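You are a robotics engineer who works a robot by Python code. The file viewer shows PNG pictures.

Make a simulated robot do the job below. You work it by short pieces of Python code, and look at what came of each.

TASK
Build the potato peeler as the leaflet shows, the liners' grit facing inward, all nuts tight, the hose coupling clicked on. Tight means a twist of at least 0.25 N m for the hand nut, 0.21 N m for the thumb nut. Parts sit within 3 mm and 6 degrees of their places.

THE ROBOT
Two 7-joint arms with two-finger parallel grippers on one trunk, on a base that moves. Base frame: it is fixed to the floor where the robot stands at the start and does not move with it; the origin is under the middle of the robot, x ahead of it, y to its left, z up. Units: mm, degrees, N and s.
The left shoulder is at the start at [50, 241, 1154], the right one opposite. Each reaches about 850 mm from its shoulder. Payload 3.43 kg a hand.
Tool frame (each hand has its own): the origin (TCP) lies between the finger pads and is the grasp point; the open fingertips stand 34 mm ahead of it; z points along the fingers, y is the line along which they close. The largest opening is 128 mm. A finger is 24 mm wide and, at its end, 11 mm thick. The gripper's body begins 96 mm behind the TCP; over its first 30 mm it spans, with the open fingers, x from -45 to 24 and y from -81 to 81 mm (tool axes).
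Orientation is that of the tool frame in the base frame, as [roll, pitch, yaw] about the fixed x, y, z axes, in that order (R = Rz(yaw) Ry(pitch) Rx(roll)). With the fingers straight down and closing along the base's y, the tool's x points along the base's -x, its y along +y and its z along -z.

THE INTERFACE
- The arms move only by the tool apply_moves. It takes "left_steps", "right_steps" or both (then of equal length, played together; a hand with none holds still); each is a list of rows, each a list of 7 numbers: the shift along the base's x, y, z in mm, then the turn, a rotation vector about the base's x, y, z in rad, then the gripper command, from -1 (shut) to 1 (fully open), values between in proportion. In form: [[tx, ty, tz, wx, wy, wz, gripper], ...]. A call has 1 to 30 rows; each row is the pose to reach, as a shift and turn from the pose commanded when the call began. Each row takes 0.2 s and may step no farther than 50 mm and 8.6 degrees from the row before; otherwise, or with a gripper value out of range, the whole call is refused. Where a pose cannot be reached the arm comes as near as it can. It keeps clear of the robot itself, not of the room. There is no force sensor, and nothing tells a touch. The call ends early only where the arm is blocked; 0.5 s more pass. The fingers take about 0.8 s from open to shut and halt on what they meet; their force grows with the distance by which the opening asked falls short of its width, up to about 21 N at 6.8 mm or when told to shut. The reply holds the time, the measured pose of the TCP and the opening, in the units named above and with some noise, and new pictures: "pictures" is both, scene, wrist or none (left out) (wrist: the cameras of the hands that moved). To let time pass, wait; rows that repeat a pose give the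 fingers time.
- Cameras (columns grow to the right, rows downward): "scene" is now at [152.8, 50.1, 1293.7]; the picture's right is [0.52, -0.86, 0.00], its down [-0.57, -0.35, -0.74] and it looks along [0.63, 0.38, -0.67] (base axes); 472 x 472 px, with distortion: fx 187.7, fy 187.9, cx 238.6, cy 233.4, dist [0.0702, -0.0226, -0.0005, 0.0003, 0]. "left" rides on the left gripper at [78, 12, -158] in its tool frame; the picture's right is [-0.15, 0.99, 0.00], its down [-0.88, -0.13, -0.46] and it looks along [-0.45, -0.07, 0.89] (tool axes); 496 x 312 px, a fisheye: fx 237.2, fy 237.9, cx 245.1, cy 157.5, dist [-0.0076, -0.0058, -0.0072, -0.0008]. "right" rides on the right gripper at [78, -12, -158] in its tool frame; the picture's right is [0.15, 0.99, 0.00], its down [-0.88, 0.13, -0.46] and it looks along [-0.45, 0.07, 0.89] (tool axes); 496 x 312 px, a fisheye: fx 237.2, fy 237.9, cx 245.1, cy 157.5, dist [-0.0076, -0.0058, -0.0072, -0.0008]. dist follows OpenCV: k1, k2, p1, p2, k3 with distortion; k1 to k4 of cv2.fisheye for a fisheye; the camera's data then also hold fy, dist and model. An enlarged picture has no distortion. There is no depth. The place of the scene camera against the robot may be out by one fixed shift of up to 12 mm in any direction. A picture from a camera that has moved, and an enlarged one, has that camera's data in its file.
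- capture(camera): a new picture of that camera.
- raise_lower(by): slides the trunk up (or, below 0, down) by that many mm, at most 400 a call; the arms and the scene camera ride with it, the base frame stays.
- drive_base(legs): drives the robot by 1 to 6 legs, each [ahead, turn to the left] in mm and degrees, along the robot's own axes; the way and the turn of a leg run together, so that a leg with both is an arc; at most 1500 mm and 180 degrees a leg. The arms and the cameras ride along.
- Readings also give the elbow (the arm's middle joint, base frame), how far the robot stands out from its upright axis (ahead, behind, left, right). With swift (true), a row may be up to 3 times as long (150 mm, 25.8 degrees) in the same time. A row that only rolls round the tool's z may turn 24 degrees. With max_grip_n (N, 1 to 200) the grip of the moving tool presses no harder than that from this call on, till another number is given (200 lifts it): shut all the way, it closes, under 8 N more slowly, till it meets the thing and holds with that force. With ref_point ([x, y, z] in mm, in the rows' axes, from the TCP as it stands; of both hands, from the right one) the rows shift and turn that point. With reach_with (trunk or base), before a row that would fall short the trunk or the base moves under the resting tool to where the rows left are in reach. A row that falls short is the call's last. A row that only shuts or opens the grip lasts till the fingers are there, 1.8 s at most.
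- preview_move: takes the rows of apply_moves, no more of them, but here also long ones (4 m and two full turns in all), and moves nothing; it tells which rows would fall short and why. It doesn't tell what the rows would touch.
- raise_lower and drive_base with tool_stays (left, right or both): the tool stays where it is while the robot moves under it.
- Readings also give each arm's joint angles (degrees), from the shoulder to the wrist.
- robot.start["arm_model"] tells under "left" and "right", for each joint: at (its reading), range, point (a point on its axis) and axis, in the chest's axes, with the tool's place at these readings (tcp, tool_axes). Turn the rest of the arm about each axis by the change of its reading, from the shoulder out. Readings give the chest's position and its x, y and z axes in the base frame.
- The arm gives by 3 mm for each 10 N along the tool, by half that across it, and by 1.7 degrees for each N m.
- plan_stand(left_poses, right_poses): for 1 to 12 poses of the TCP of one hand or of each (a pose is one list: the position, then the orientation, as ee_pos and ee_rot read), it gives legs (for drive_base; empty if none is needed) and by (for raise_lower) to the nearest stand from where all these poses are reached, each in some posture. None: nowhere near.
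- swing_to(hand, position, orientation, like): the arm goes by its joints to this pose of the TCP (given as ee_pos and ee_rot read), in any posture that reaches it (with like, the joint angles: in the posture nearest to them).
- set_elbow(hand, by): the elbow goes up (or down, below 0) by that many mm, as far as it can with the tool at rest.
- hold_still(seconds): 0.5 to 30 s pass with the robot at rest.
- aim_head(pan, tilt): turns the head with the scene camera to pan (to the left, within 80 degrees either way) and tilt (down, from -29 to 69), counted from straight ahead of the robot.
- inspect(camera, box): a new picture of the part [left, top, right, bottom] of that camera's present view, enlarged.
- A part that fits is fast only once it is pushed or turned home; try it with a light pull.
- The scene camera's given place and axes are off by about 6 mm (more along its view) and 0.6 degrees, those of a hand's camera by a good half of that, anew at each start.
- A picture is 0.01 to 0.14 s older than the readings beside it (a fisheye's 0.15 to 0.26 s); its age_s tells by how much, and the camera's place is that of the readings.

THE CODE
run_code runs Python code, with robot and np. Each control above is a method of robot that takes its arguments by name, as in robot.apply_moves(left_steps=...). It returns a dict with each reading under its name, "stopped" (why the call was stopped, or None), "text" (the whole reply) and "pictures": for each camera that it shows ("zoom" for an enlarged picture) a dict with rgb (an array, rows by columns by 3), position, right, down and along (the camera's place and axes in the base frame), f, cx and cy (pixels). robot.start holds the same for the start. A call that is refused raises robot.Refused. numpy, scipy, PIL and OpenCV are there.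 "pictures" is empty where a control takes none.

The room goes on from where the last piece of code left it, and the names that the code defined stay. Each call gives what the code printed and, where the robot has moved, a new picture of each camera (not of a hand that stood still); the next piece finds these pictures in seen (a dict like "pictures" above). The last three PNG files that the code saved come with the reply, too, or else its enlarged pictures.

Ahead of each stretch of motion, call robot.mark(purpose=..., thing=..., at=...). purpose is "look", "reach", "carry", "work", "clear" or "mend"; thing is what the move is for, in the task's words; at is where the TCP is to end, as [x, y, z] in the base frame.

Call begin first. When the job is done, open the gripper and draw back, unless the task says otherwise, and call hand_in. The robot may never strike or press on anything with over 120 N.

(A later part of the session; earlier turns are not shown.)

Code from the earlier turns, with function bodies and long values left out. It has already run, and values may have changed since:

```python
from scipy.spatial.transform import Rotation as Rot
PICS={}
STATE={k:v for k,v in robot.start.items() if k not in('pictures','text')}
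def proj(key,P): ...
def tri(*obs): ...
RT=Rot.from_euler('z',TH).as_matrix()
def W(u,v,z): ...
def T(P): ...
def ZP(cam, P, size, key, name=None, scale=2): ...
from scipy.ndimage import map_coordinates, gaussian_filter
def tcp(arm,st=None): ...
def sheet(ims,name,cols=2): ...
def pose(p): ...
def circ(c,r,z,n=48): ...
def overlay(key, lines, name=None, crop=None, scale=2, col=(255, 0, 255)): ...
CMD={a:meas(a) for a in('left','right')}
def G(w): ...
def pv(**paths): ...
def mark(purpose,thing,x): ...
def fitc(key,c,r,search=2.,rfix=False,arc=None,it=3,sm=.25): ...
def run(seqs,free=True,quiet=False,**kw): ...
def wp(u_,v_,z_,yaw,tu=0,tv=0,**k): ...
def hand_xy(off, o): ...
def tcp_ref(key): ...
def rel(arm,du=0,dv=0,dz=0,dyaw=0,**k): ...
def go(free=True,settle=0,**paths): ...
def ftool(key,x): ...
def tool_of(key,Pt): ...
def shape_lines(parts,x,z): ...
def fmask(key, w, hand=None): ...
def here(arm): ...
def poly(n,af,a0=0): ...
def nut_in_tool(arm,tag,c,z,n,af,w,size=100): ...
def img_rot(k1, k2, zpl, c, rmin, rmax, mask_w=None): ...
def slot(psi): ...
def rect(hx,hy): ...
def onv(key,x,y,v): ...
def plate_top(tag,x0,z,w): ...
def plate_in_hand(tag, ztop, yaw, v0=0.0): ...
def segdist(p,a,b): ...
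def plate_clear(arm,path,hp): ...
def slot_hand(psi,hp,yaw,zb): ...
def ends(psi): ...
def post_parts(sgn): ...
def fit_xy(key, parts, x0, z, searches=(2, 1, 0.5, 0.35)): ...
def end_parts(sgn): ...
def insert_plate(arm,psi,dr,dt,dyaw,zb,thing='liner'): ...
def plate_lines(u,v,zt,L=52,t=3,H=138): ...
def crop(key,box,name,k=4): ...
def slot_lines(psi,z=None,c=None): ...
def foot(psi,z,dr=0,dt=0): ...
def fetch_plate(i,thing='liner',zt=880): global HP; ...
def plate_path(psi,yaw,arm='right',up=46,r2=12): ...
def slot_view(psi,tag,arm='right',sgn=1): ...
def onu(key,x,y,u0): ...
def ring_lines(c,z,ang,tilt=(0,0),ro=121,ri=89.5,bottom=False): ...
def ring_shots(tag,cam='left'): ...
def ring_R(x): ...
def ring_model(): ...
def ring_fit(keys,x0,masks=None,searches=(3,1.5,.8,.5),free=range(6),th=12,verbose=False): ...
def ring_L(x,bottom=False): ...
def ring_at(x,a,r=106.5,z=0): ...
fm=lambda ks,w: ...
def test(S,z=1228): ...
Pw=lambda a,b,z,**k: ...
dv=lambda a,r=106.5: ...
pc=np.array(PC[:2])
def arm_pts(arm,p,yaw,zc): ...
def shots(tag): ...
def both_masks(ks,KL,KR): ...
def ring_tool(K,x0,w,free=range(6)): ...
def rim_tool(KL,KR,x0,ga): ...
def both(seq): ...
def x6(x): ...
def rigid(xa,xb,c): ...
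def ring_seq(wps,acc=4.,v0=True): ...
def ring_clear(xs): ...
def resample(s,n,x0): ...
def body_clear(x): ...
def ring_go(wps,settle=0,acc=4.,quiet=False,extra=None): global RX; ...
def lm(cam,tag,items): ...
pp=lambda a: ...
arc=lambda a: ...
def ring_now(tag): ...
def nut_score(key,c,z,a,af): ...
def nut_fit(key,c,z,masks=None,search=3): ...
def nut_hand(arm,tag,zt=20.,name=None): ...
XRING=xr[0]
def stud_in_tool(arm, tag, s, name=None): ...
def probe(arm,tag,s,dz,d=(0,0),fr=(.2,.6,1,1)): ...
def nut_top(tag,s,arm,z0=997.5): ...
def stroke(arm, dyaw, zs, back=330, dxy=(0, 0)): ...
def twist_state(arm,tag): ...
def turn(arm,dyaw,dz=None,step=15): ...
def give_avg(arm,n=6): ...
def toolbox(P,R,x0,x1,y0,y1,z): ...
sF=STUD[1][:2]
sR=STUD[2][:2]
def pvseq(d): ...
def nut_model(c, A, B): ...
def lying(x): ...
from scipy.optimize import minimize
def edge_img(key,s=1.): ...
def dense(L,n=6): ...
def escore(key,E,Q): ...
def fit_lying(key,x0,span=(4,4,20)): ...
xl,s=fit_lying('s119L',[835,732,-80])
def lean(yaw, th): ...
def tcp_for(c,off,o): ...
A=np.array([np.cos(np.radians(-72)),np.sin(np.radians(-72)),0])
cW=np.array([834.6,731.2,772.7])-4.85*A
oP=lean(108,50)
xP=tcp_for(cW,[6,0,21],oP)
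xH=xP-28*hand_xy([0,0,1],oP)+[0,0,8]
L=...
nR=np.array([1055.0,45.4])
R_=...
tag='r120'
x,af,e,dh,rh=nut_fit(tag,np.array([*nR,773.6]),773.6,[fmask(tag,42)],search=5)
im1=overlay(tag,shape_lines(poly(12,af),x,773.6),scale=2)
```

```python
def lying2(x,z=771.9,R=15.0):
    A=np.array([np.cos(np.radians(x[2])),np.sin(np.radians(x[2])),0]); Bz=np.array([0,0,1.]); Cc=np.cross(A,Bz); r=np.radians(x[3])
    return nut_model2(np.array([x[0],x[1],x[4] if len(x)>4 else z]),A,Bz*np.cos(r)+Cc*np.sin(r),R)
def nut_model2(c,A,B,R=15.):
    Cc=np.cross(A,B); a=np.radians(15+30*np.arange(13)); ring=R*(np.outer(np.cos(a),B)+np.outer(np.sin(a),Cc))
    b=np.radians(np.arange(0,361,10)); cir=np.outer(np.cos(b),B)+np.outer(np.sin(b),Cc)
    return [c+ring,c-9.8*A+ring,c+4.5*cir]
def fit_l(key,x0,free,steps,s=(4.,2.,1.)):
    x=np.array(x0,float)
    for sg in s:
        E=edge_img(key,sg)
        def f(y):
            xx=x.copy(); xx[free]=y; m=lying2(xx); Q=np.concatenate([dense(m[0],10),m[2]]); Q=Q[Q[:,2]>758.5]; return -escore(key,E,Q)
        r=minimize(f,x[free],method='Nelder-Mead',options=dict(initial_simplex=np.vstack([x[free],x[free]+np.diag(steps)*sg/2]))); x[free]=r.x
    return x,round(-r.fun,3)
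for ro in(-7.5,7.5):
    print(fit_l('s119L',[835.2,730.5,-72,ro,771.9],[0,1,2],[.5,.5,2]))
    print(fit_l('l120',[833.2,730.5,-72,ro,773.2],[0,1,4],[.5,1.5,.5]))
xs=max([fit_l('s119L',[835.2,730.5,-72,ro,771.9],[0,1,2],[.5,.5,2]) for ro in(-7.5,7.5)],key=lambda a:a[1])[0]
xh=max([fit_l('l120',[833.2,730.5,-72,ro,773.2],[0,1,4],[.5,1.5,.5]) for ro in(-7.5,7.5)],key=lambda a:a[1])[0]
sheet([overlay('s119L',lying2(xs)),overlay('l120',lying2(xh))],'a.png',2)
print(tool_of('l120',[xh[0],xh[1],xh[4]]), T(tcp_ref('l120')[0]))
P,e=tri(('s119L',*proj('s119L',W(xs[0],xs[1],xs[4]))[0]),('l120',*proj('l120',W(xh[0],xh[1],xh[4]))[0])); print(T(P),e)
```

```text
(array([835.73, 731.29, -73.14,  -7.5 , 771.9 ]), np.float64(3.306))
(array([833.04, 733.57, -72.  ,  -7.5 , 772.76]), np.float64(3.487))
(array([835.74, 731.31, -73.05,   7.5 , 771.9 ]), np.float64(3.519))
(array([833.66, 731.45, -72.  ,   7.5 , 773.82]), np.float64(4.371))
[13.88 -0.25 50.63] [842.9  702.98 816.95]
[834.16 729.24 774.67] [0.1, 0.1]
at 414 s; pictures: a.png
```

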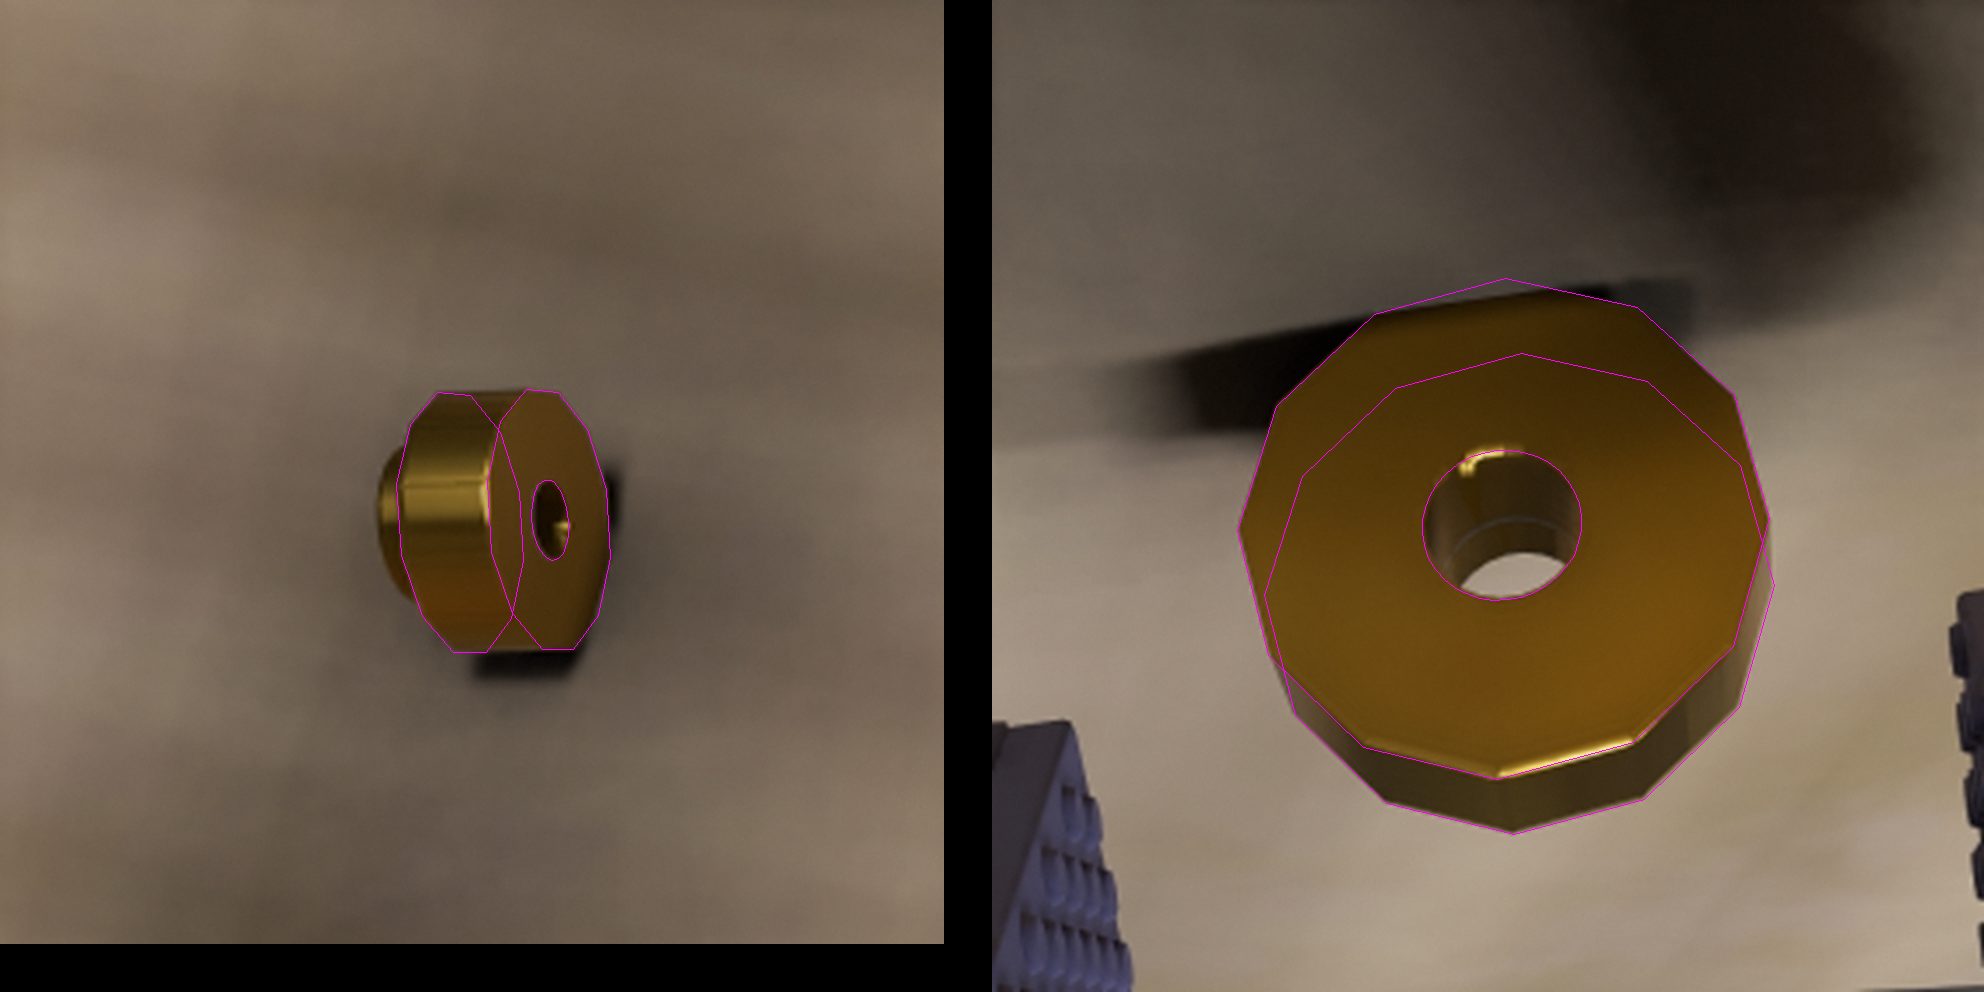

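```python
d=hand_xy([4.73,-0.3,33.6],oP); print(d)
hr=here('right'); dr=np.array([1054.4,44.6,793.6])-hr[:3]
mark('mend','thumb nuts',here('left')[:3]+d)
fr=(.12,.45,.78,.95,1,1)
run({'left':[(CMD['left']+np.r_[d*f,0,0,0],G(46)) for f in fr],'right':[(CMD['right']+[dr[0]*min(1,2*f),dr[1]*min(1,2*f),dr[2]*f,0.3*f,0,0],G(42)) for f in fr]},free=False)
P,R=tcp('right'); tag='r121'; ZP('right',P+R@[0,0,20],64,tag); c=T(P); x,af,e,dh,rh=nut_fit(tag,np.array([c[0],c[1],773.6]),773.6,[fmask(tag,42)],search=4); print(x,af,tool_of(tag,[x[0],x[1],773.6]))
ZP('left',W(833.7,731.4,773.7),64,'l121'); xh=fit_l('l121',xh,[0,1,4],[.5,1.5,.5])[0]; print(xh,tool_of('l121',np.array([xh[0],xh[1],xh[4]])-4.9*A))
sheet([overlay('r121',shape_lines(poly(12,af),x,773.6)),overlay('l121',lying2(xh))],'a.png',2)
```

```text
[ -6.73  21.68 -25.22]
t=414.8 left n=6 at [836.94 725.39 791.91 108.19  47.63  15.81] err [0.43 0.36 0.17 0.14 0.05 0.21] w 45.6 q [82, 5, -126, 47, 75, -95, 139] chest z 1148.8
t=414.8 right n=6 at [1054.73   45.79  794.97  -53.79   -0.06   -0.19] err [ 0.33  1.19  1.37 -0.33 -0.03 -0.13] w 41.9 q [74, 43, -83, 49, -96, 80, -104] chest z 1148.8
[1056.27   44.39    6.74] 28.2 [-1.11 -0.42 21.74]
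[833.09 733.62 -72.     7.5  772.75] [ 6.45  1.01 23.46]
at 415 s; pictures: scene, right, left, a.png
```

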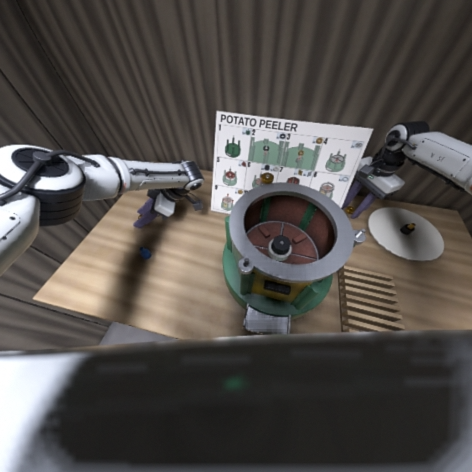

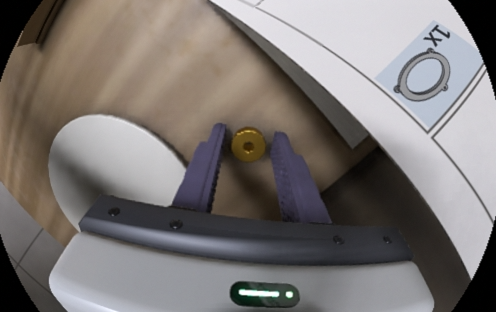

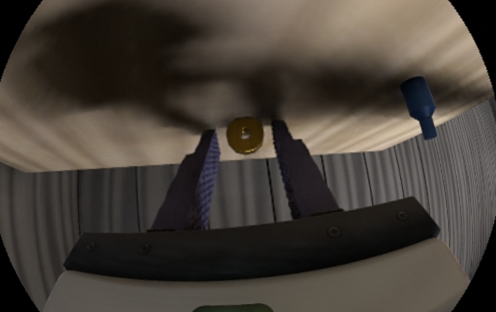

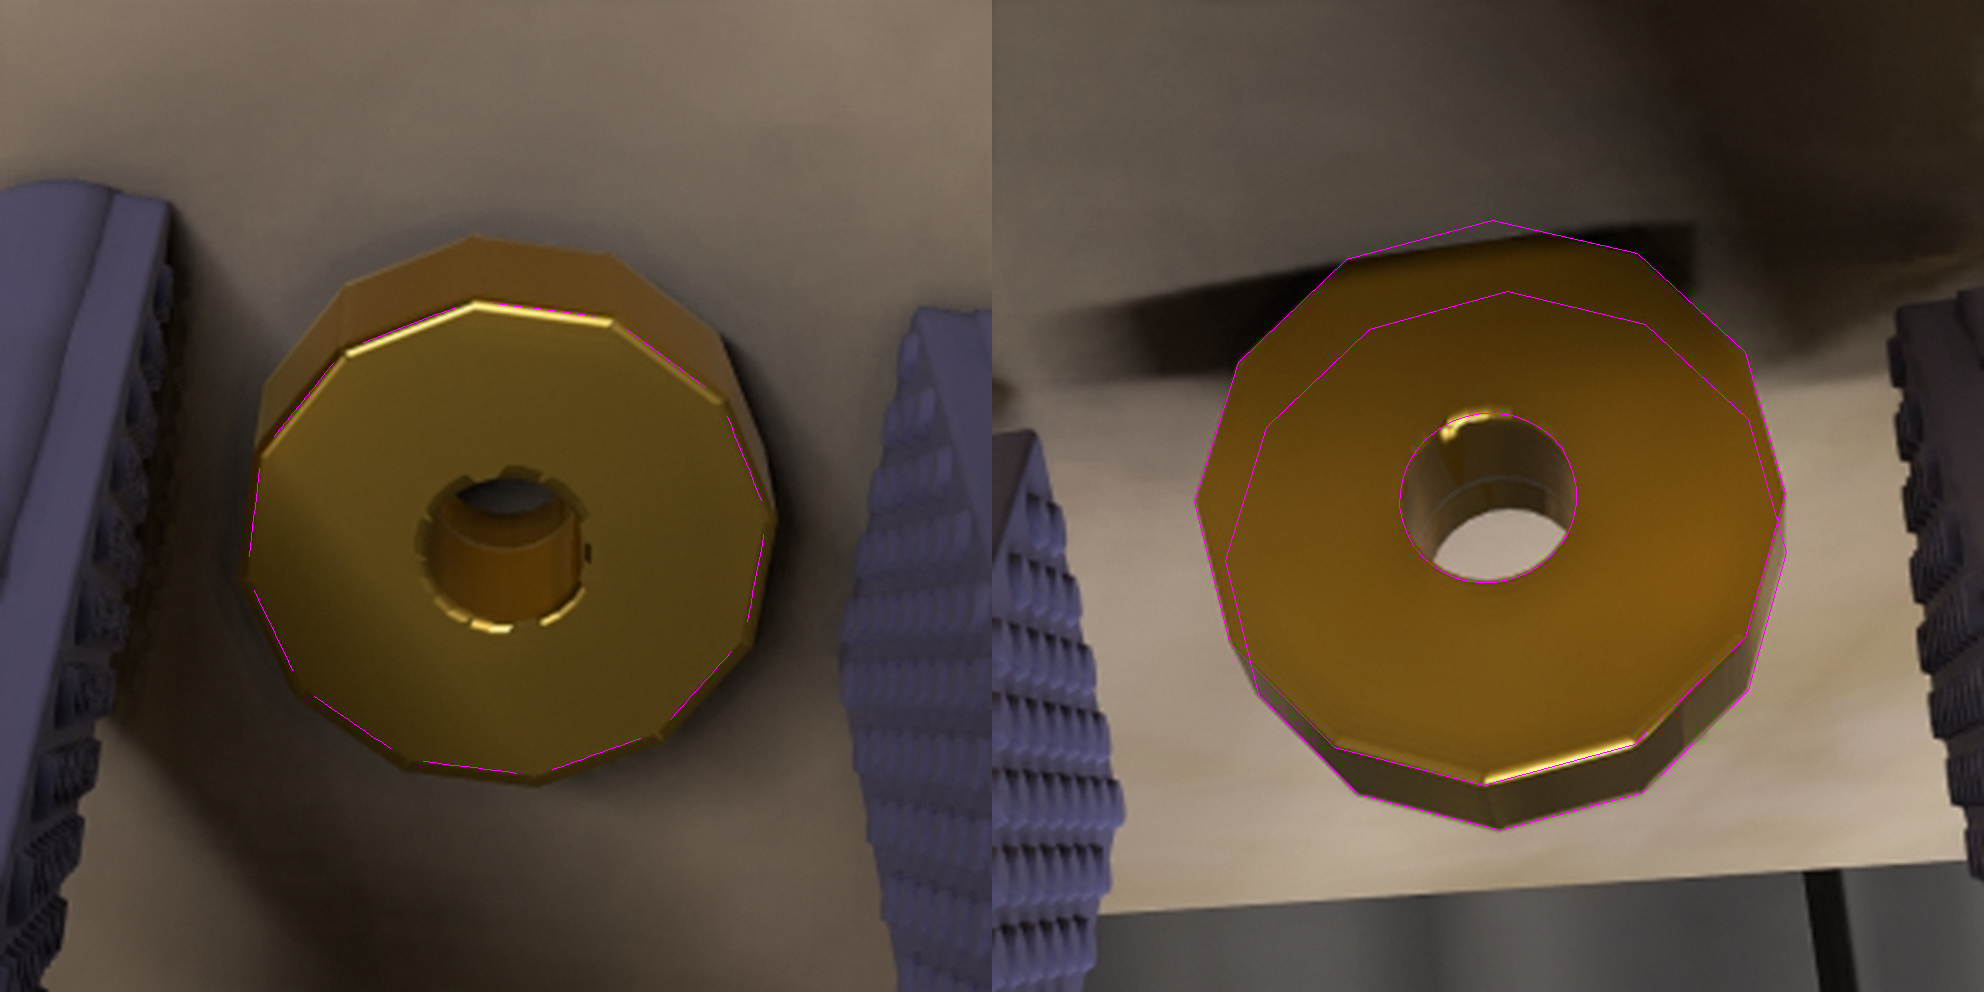

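```python
run({'left':[(CMD['left'].copy(),-1.)],'right':[(CMD['right'].copy(),-1.)]},free=False,max_grip_n=7.5)
ONR=nut_hand('right','r122',20.5); print(STATE['left_width'],STATE['right_width'])
ZP('left',W(833.7,731.4,773.7),64,'l122'); xh=fit_l('l122',xh,[0,1,4],[.5,1.5,.5])[0]; print(xh,tool_of('l122',np.array([xh[0],xh[1],xh[4]])-4.9*A))
sheet([overlay('r122',[]),overlay('l122',lying2(xh))],'a.png',2)
```

```text
t=416.6 left n=1 at [837.21 725.04 792.11 108.17  47.57  15.81] err [ 0.7   0.01  0.37  0.12 -0.01  0.21] w 27.8 q [82, 5, -126, 47, 75, -95, 139] chest z 1148.7
t=416.6 right n=1 at [1054.49   45.66  794.91  -53.31    0.02   -0.03] err [0.09 1.06 1.31 0.16 0.06 0.04] w 28.7 q [74, 43, -83, 49, -96, 80, -104] chest z 1148.7
nut in tool [-1.13 -0.05 20.5 ] flat angle -1.0 af 28.6 0.11 hole [-0.21  0.28] 4.78
27.8 28.7
[834.62 733.48 -72.     7.5  774.18] [ 5.65 -0.11 22.32]
at 417 s; pictures: scene, right, left, a.png
```

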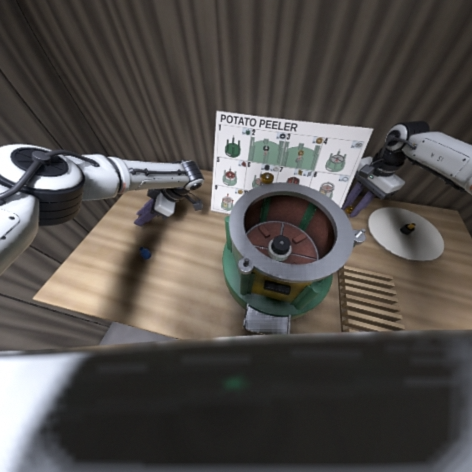

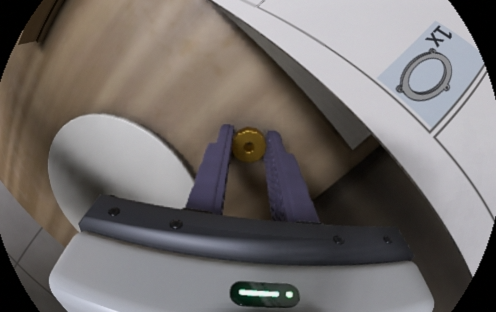

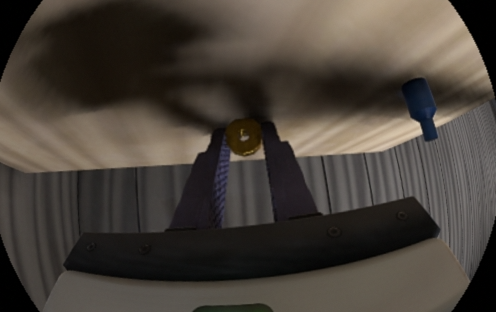

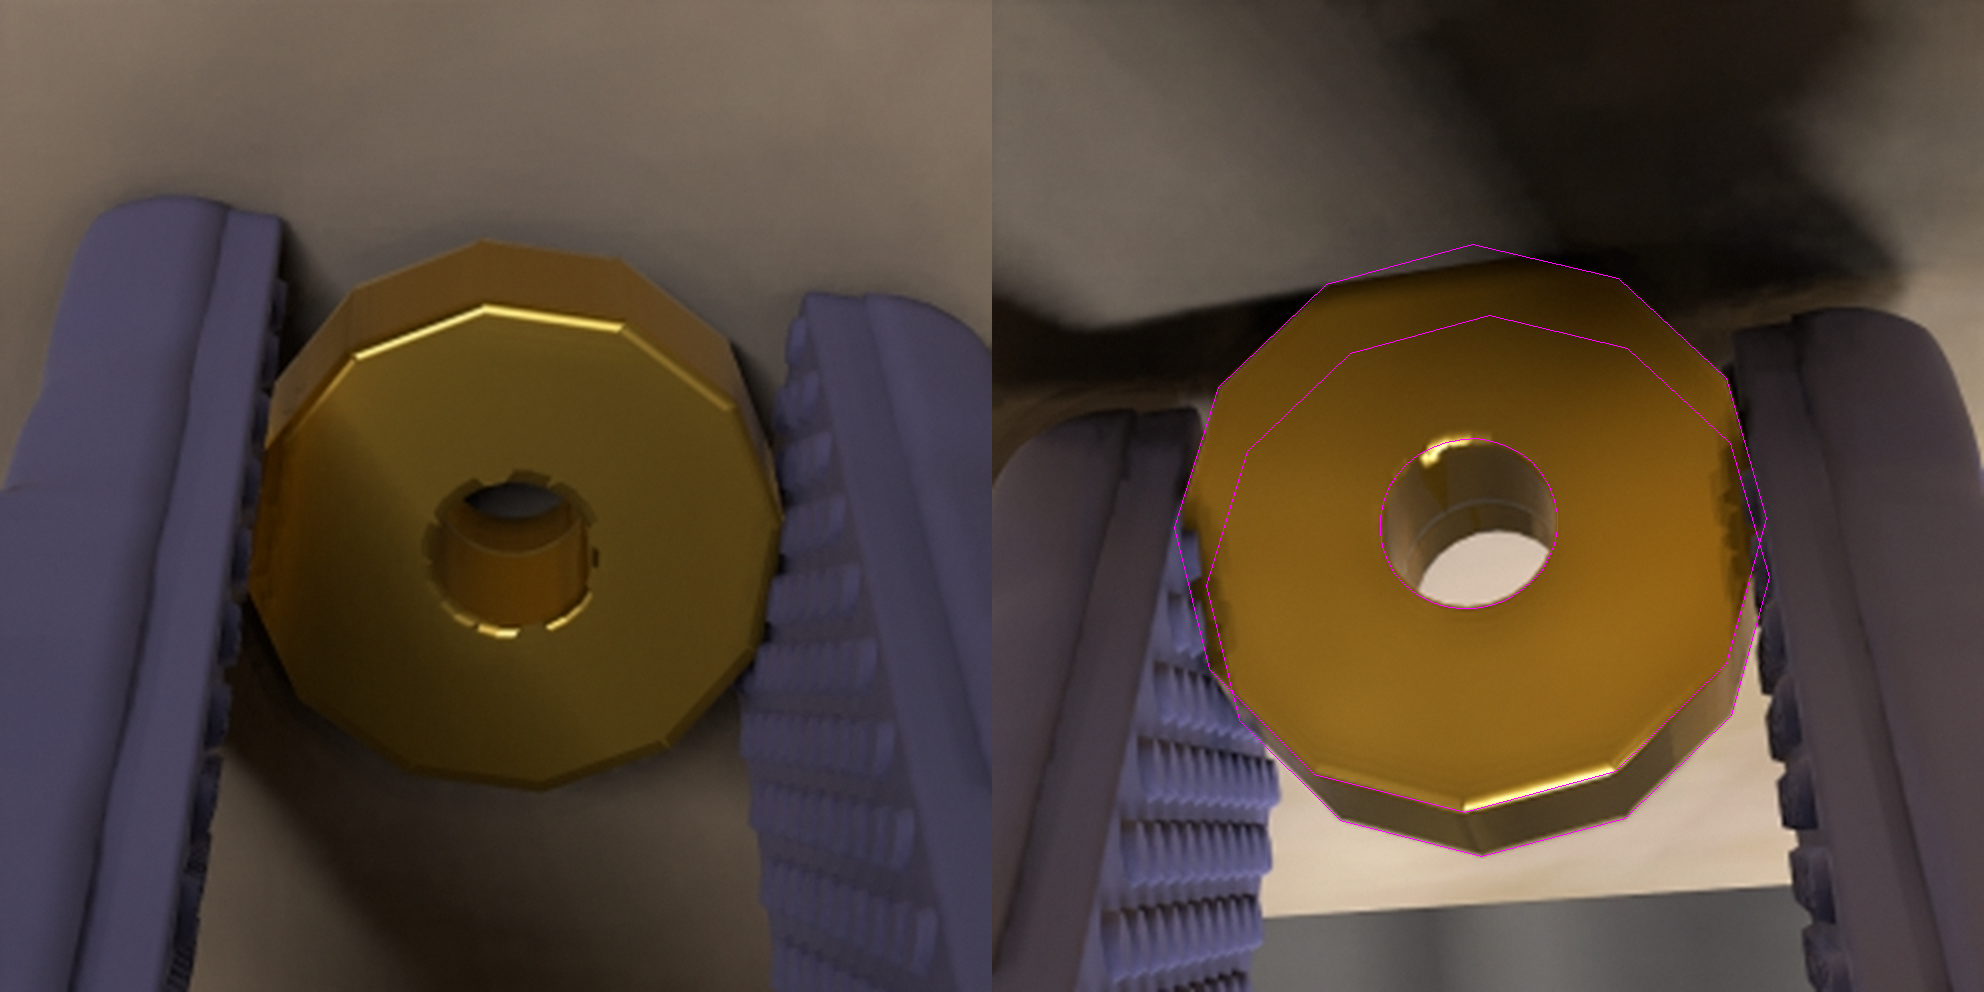

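```python
mark('carry','thumb nuts',here('left')[:3]+[0,0,6])
fr=(.15,.4,.7,1,1)
run({a:[(CMD[a]+[0,0,(6 if a=='left' else 7)*f,0,0,0],-1.) for f in fr] for a in('left','right')},free=False)
ONR=nut_hand('right','r123',20.5)
ZP('left',W(833.7,731.4,779.7),64,'l123'); xh2=xh.copy(); xh2[4]+=6; xh2=fit_l('l123',xh2,[0,1,4],[.5,1.5,.5])[0]; print(xh2,tool_of('l123',np.array([xh2[0],xh2[1],xh2[4]])-4.9*A))
sheet([overlay('r123',[]),overlay('l123',lying2(xh2))],'a.png',2)
```

```text
t=417.8 left n=5 at [838.86 724.76 798.94 108.16  47.57  15.7 ] err [ 2.35 -0.27  1.2   0.12 -0.01  0.1 ] w 27.4 q [83, 5, -126, 48, 75, -96, 139] chest z 1148.7
t=417.8 right n=5 at [1055.19   45.61  800.21  -53.38   -0.04   -0.03] err [ 0.79  1.01 -0.39  0.08 -0.01  0.04] w 28.6 q [75, 43, -83, 50, -96, 80, -104] chest z 1148.7
nut in tool [-1.1 -0.1 20.5] flat angle -0.4 af 28.6 0.12 hole [-0.19  0.29] 4.8
[835.72 733.63 -72.     7.5  780.23] [ 5.64 -0.12 22.46]
at 418 s; pictures: scene, right, left, a.png
```

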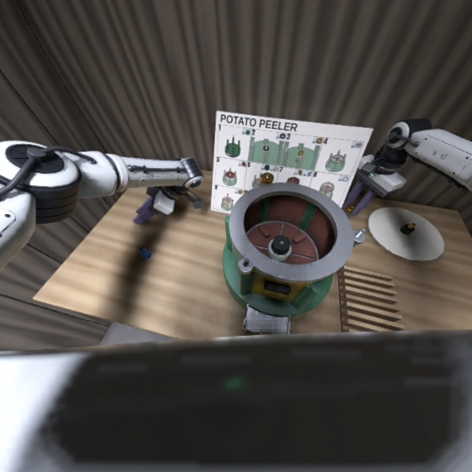

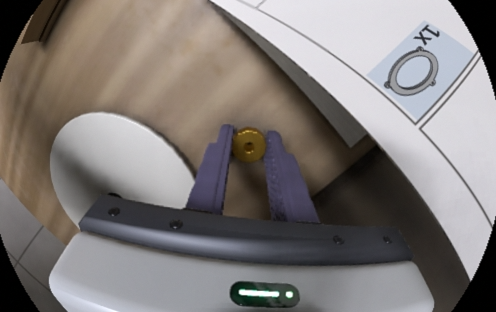

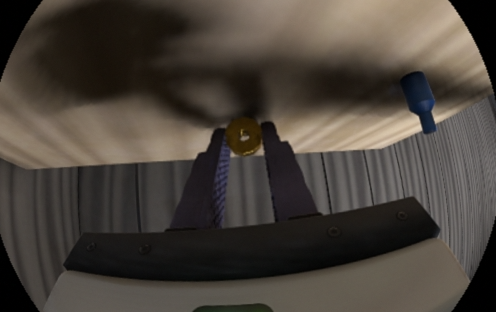

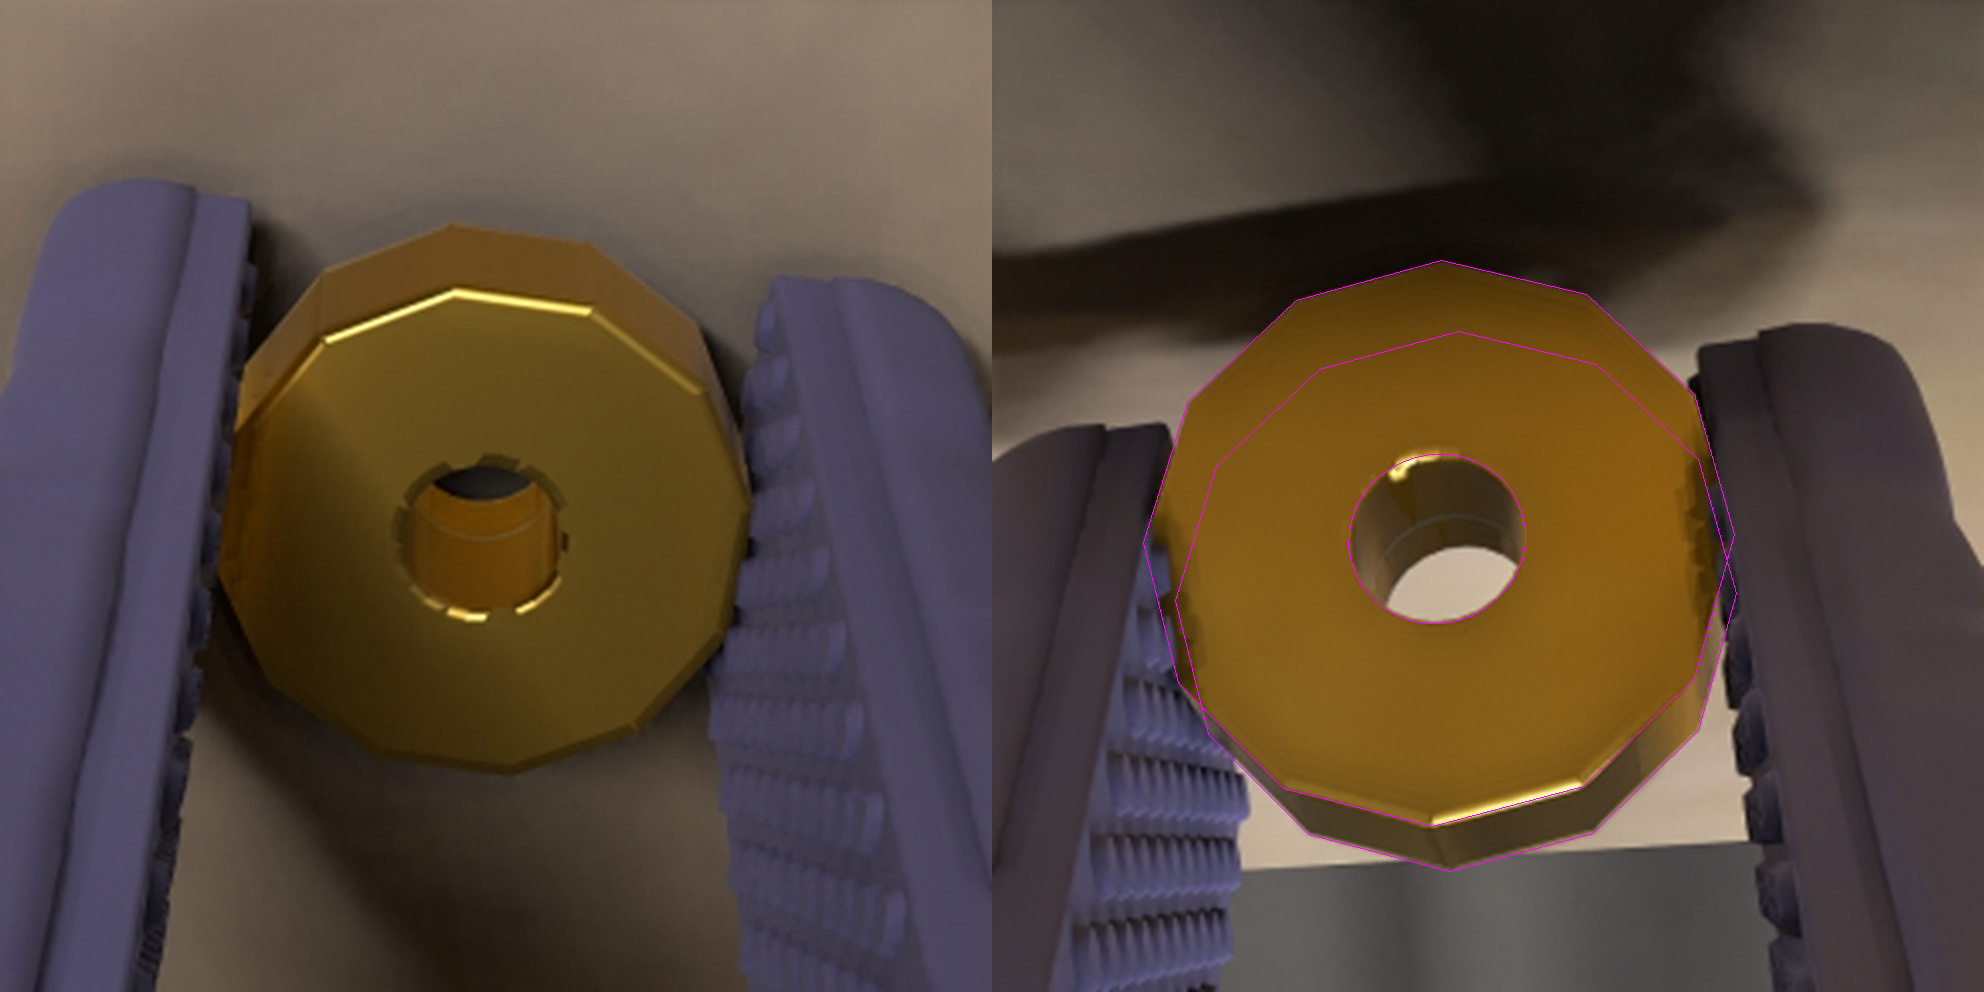

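```python
OWL=np.array([5.9,-0.1,21.7]); oS=lean(75,-40); xS=tcp_for([*sF,1015.5],OWL,oS); print(xS)
L=[rel('left',dz=45,v=14,r=20),wp(745,565,1030,*lean(90,0),r=90,v=28),wp(xS[0]+6,xS[1]+30,xS[2]+26,*oS,r=22,v=28),wp(*xS,*oS,v=14)]
sRh=tcp_for([*sR,0],[-1.1,0,0],[72,0,0])[:2]
R_=[rel('right',dz=55,du=-3,dv=-3,v=14,r=22),wp(930,50,1010,-10,r=80,v=28),wp(sRh[0]+18,sRh[1]-22,1064,72,r=22,v=30),wp(*sRh,1040,72,v=14)]
pv(left=L,right=R_)
mark('carry','thumb nuts',xS)
go(left=L,right=R_,settle=2)
print(STATE["left joints allow a turn about the tool's z of"],STATE["right joints allow a turn about the tool's z of"])
if STATE['right_width']>20: ONR=nut_hand('right','r124n',20.5); tR=stud_in_tool('right','r124',sR,'b.png')
ZP('left',W(*sF,1005),80,'l124','a.png')
```

```text
[ 661.29  361.41 1028.33]
30 rows: every row is in reach
t=424.7 left n=32 at [ 662.62  361.12 1027.92   75.08  -38.71   10.2 ] err [ 1.33 -0.3  -0.41  0.08 -0.07 -0.15] w 27.4 q [94, 36, -83, 118, 123, -66, 137] chest z 1150.5
t=424.7 right n=32 at [ 767.7   152.03 1040.59   71.78    0.22    0.2 ] err [ 0.15  1.28  0.59 -0.22  0.22  0.2 ] w 28.6 q [97, 61, -70, 127, -71, 108, -166] chest z 1150.5
[320.0, -70.0] [340.0, 0.0]
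nut in tool [-1.29  0.01 20.5 ] flat angle -0.6 af 28.6 0.09 hole [ 0.   -0.04] 4.61
ring [ 1.04 -0.57  1.41  0.    0.   -0.3 ] 0.094 255 stud tip in tool [ 0.58 -0.82 40.07]
at 425 s; pictures: scene, right, left, b.png, a.png
```

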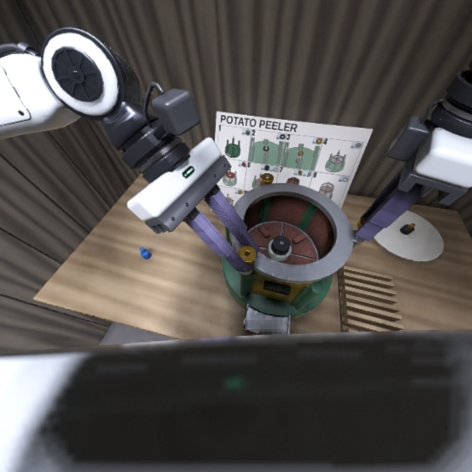

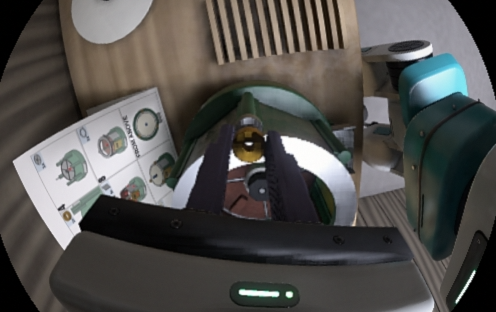

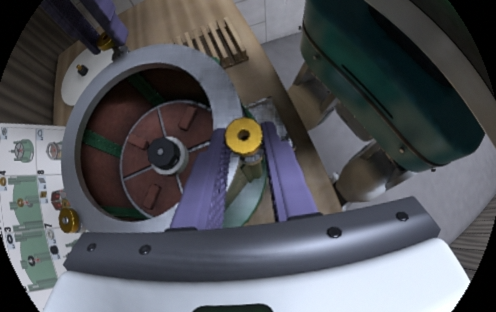

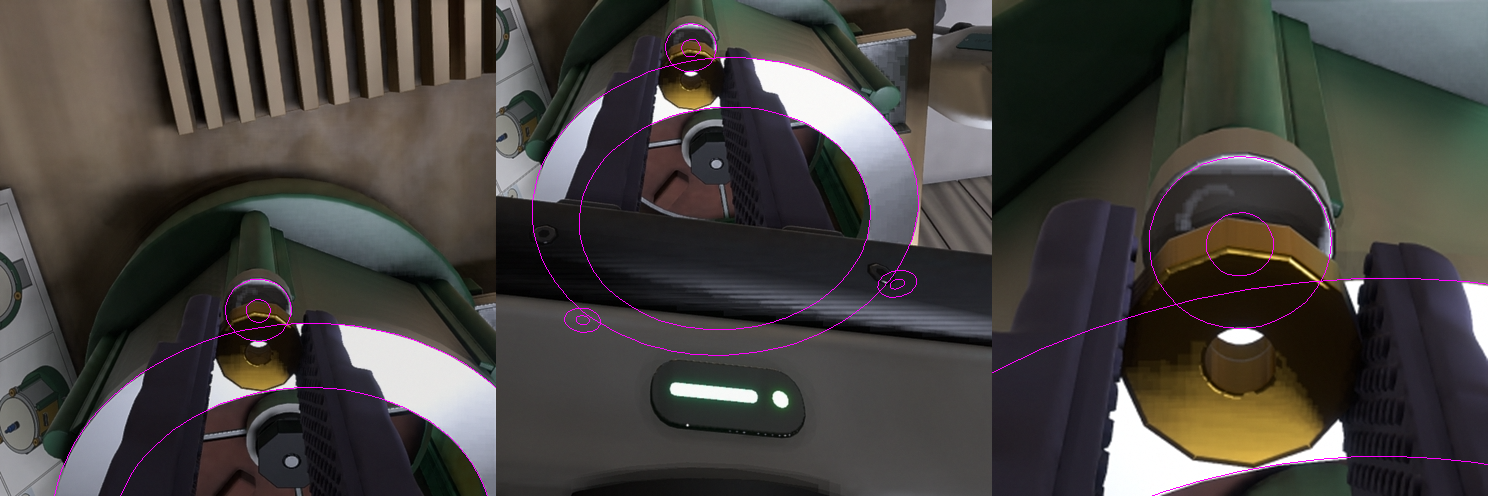

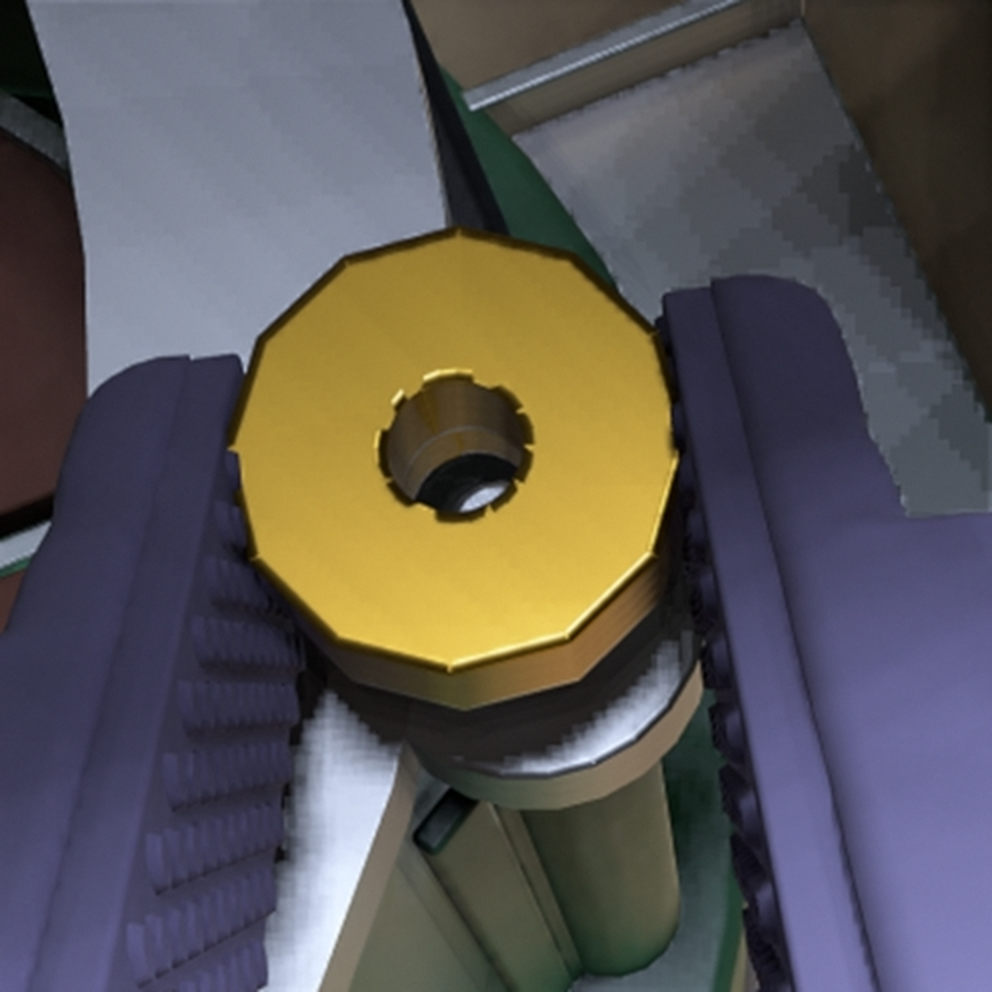

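```python
def fit_nut3(key,c,yaw,tilt=(0,0),free=(0,1,2,3),s=(4.,2.,1.)):
    x=np.r_[c,yaw,tilt].astype(float); free=list(free); st=np.array([.5,.5,1,2,2,2.])[free]
    def M(x):
        Rr=Rot.from_rotvec(np.radians([x[4],x[5],0])).as_matrix(); return nut_model2(x[:3],Rr[:,2],Rr@[np.cos(np.radians(x[3])),np.sin(np.radians(x[3])),0])
    cam=T(pose(PICS[key])[0])
    for sg in s:
        E=edge_img(key,sg)
        def f(y):
            xx=x.copy(); xx[free]=y; m=M(xx); Q2=dense(m[1],10); n=Q2-Q2.mean(0); vis=((cam-Q2)*n).sum(1)/np.linalg.norm(cam-Q2,axis=1)/15>.08
            Q2=Q2[np.argsort(-((cam-Q2)*n).sum(1))[:36]]
            return -escore(key,E,np.concatenate([dense(m[0],10),m[2],Q2]))
        r=minimize(f,x[free],method='Nelder-Mead',options=dict(initial_simplex=np.vstack([x[free],x[free]+np.diag(st)*sg/2]))); x[free]=r.x
    return x,round(-r.fun,3),M(x)
cT=ftool('l124',OWL+4.9*np.array([.643,0,-.766])); print(cT)
res=[fit_nut3('l124',cT,ya) for ya in(75+7.5,75-7.5)]; xn,sc,M=max(res,key=lambda a:a[1]); print([r[:2] for r in res])
xn2,sc2,M2=fit_nut3('l124',xn[:3],xn[3],free=range(6),s=(2.,1.)); print(xn2,sc2)
tL=stud_in_tool('left','l124',sF); P,R=tcp_ref('l124'); sT=T(P+R@tL); print('stud tip',sT,'nut top',xn[:3],'diff',sT-xn[:3])
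im1=overlay('l124',M2+[circ(sT[:2],3,sT[2])])
ZP('scene',W(*sF,1005),60,'s124'); 
res=[fit_nut3('s124',cT+[1.4,-.7,-1.4],ya) for ya in(75+7.5,75-7.5)]; xs_,sc,Ms=max(res,key=lambda a:a[1]); print('scene',xs_,sc)
sheet([im1,overlay('s124',Ms+[circ(sF,3,998.6)])],'a.png',2)
```

```text
[ 658.29  343.74 1020.4 ]
[(array([ 657.97,  340.77, 1011.69,   82.91,    0.  ,    0.  ]), np.float64(5.66)), (array([ 657.97,  340.77, 1011.68,   82.92,    0.  ,    0.  ]), np.float64(5.66))]
[ 658.07  341.67 1014.3    83.07    3.27   -1.17] 5.765
ring [ 0.61 -0.73  0.27  0.    0.    0.52] 0.109 421 stud tip in tool [-3.02  1.03 35.92]
stud tip [656.65 341.81 998.87] nut top [ 657.97  340.77 1011.69] diff [ -1.32   1.04 -12.82]
scene [ 662.72  343.6  1013.18   82.95    0.      0.  ] 3.849
at 425 s; pictures: a.png
```

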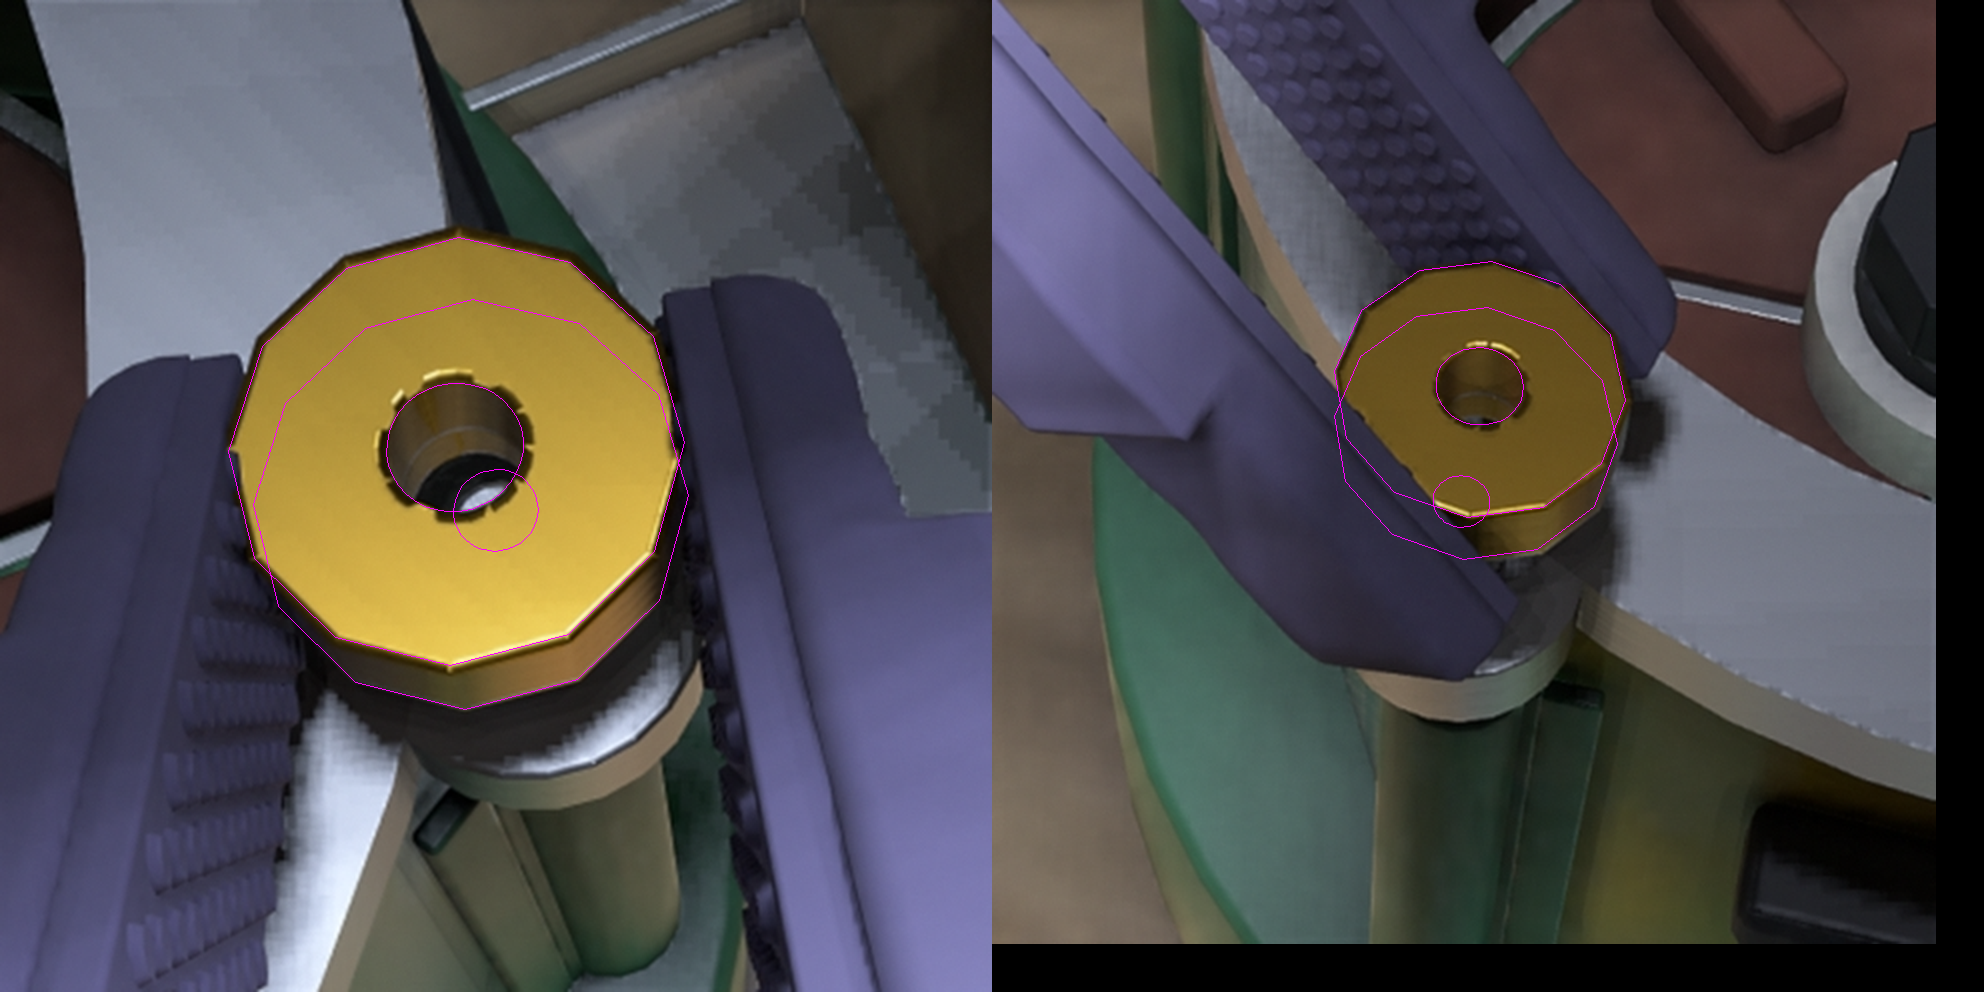

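```python
ZP('scene',W(*pc,980),150,'s124r'); 
mL=fmask('s124r',27.4,'l124'); mR=fmask('s124r',28.6,'r124n')
xr_,e,n=ring_fit(['s124r'],XRING,[[mL,mR]],free=(0,1,2,5)); print(xr_-XRING,e,n)
loc=ring_R(XRING).T@(np.r_[sF,998.6]-XRING[:3]); sS=xr_[:3]+ring_R(xr_)@loc; print('stud in scene',sS)
# rays, relative to the stud in each camera's own frame
def rayrel(key,P,s): c=T(pose(PICS[key])[0]); d=np.array(P)-c; return c-s,d/np.linalg.norm(d)
ch,_,_=fitc('l124',[658.29,343.74,1020.4],4.4,1.); cs,_,_=fitc('s124',[659.4,342.6,1020],4.4,1.5); print(ch,cs)
def trirel(rs):
    A_=np.zeros((3,3)); b=np.zeros(3)
    for c,d in rs: M_=np.eye(3)-np.outer(d,d); A_+=M_; b+=M_@c
    P=np.linalg.solve(A_,b); return P,[round(float(np.linalg.norm(np.cross(P-c,d))),2) for c,d in rs]
print(trirel([rayrel('l124',ch,sT),rayrel('s124',cs,sS)]),trirel([rayrel('l124',xn[:3],sT),rayrel('s124',xs_[:3],sS)]))
cl,rl,el=fitc('l124',[sT[0],sT[1],sT[2]-18],15.,2.,arc=[(60,200)]); print('lug hand',cl,rl,el)
cl2,rl2,el2=fitc('s124',[sS[0],sS[1],sS[2]-18],15.,2.,arc=[(170,260)],rfix=True); print('lug scene',cl2,rl2,el2)
sheet([overlay('s124r',ring_L(xr_)),overlay('l124',[circ(cl[:2],rl,cl[2]),circ(ch[:2],4.4,ch[2])])],'a.png',2)
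```

```text
[ 2.77 -0.72 -0.76  0.    0.    0.46] 0.099 388
stud in scene [658.87 341.94 997.84]
[ 658.23  343.85 1020.4 ] [ 658.9   342.78 1020.  ]
(array([ 1.57,  1.14, 19.17]), [0.1, 0.1]) (array([ 1.53,  1.34, 19.66]), [0.01, 0.01])
lug hand [656.52 341.69 980.87] 15.455358865439916 0.1466214494420717
lug scene [659.16 344.46 979.84] 15.0 0.08546003635593644
at 425 s; pictures: a.png
```

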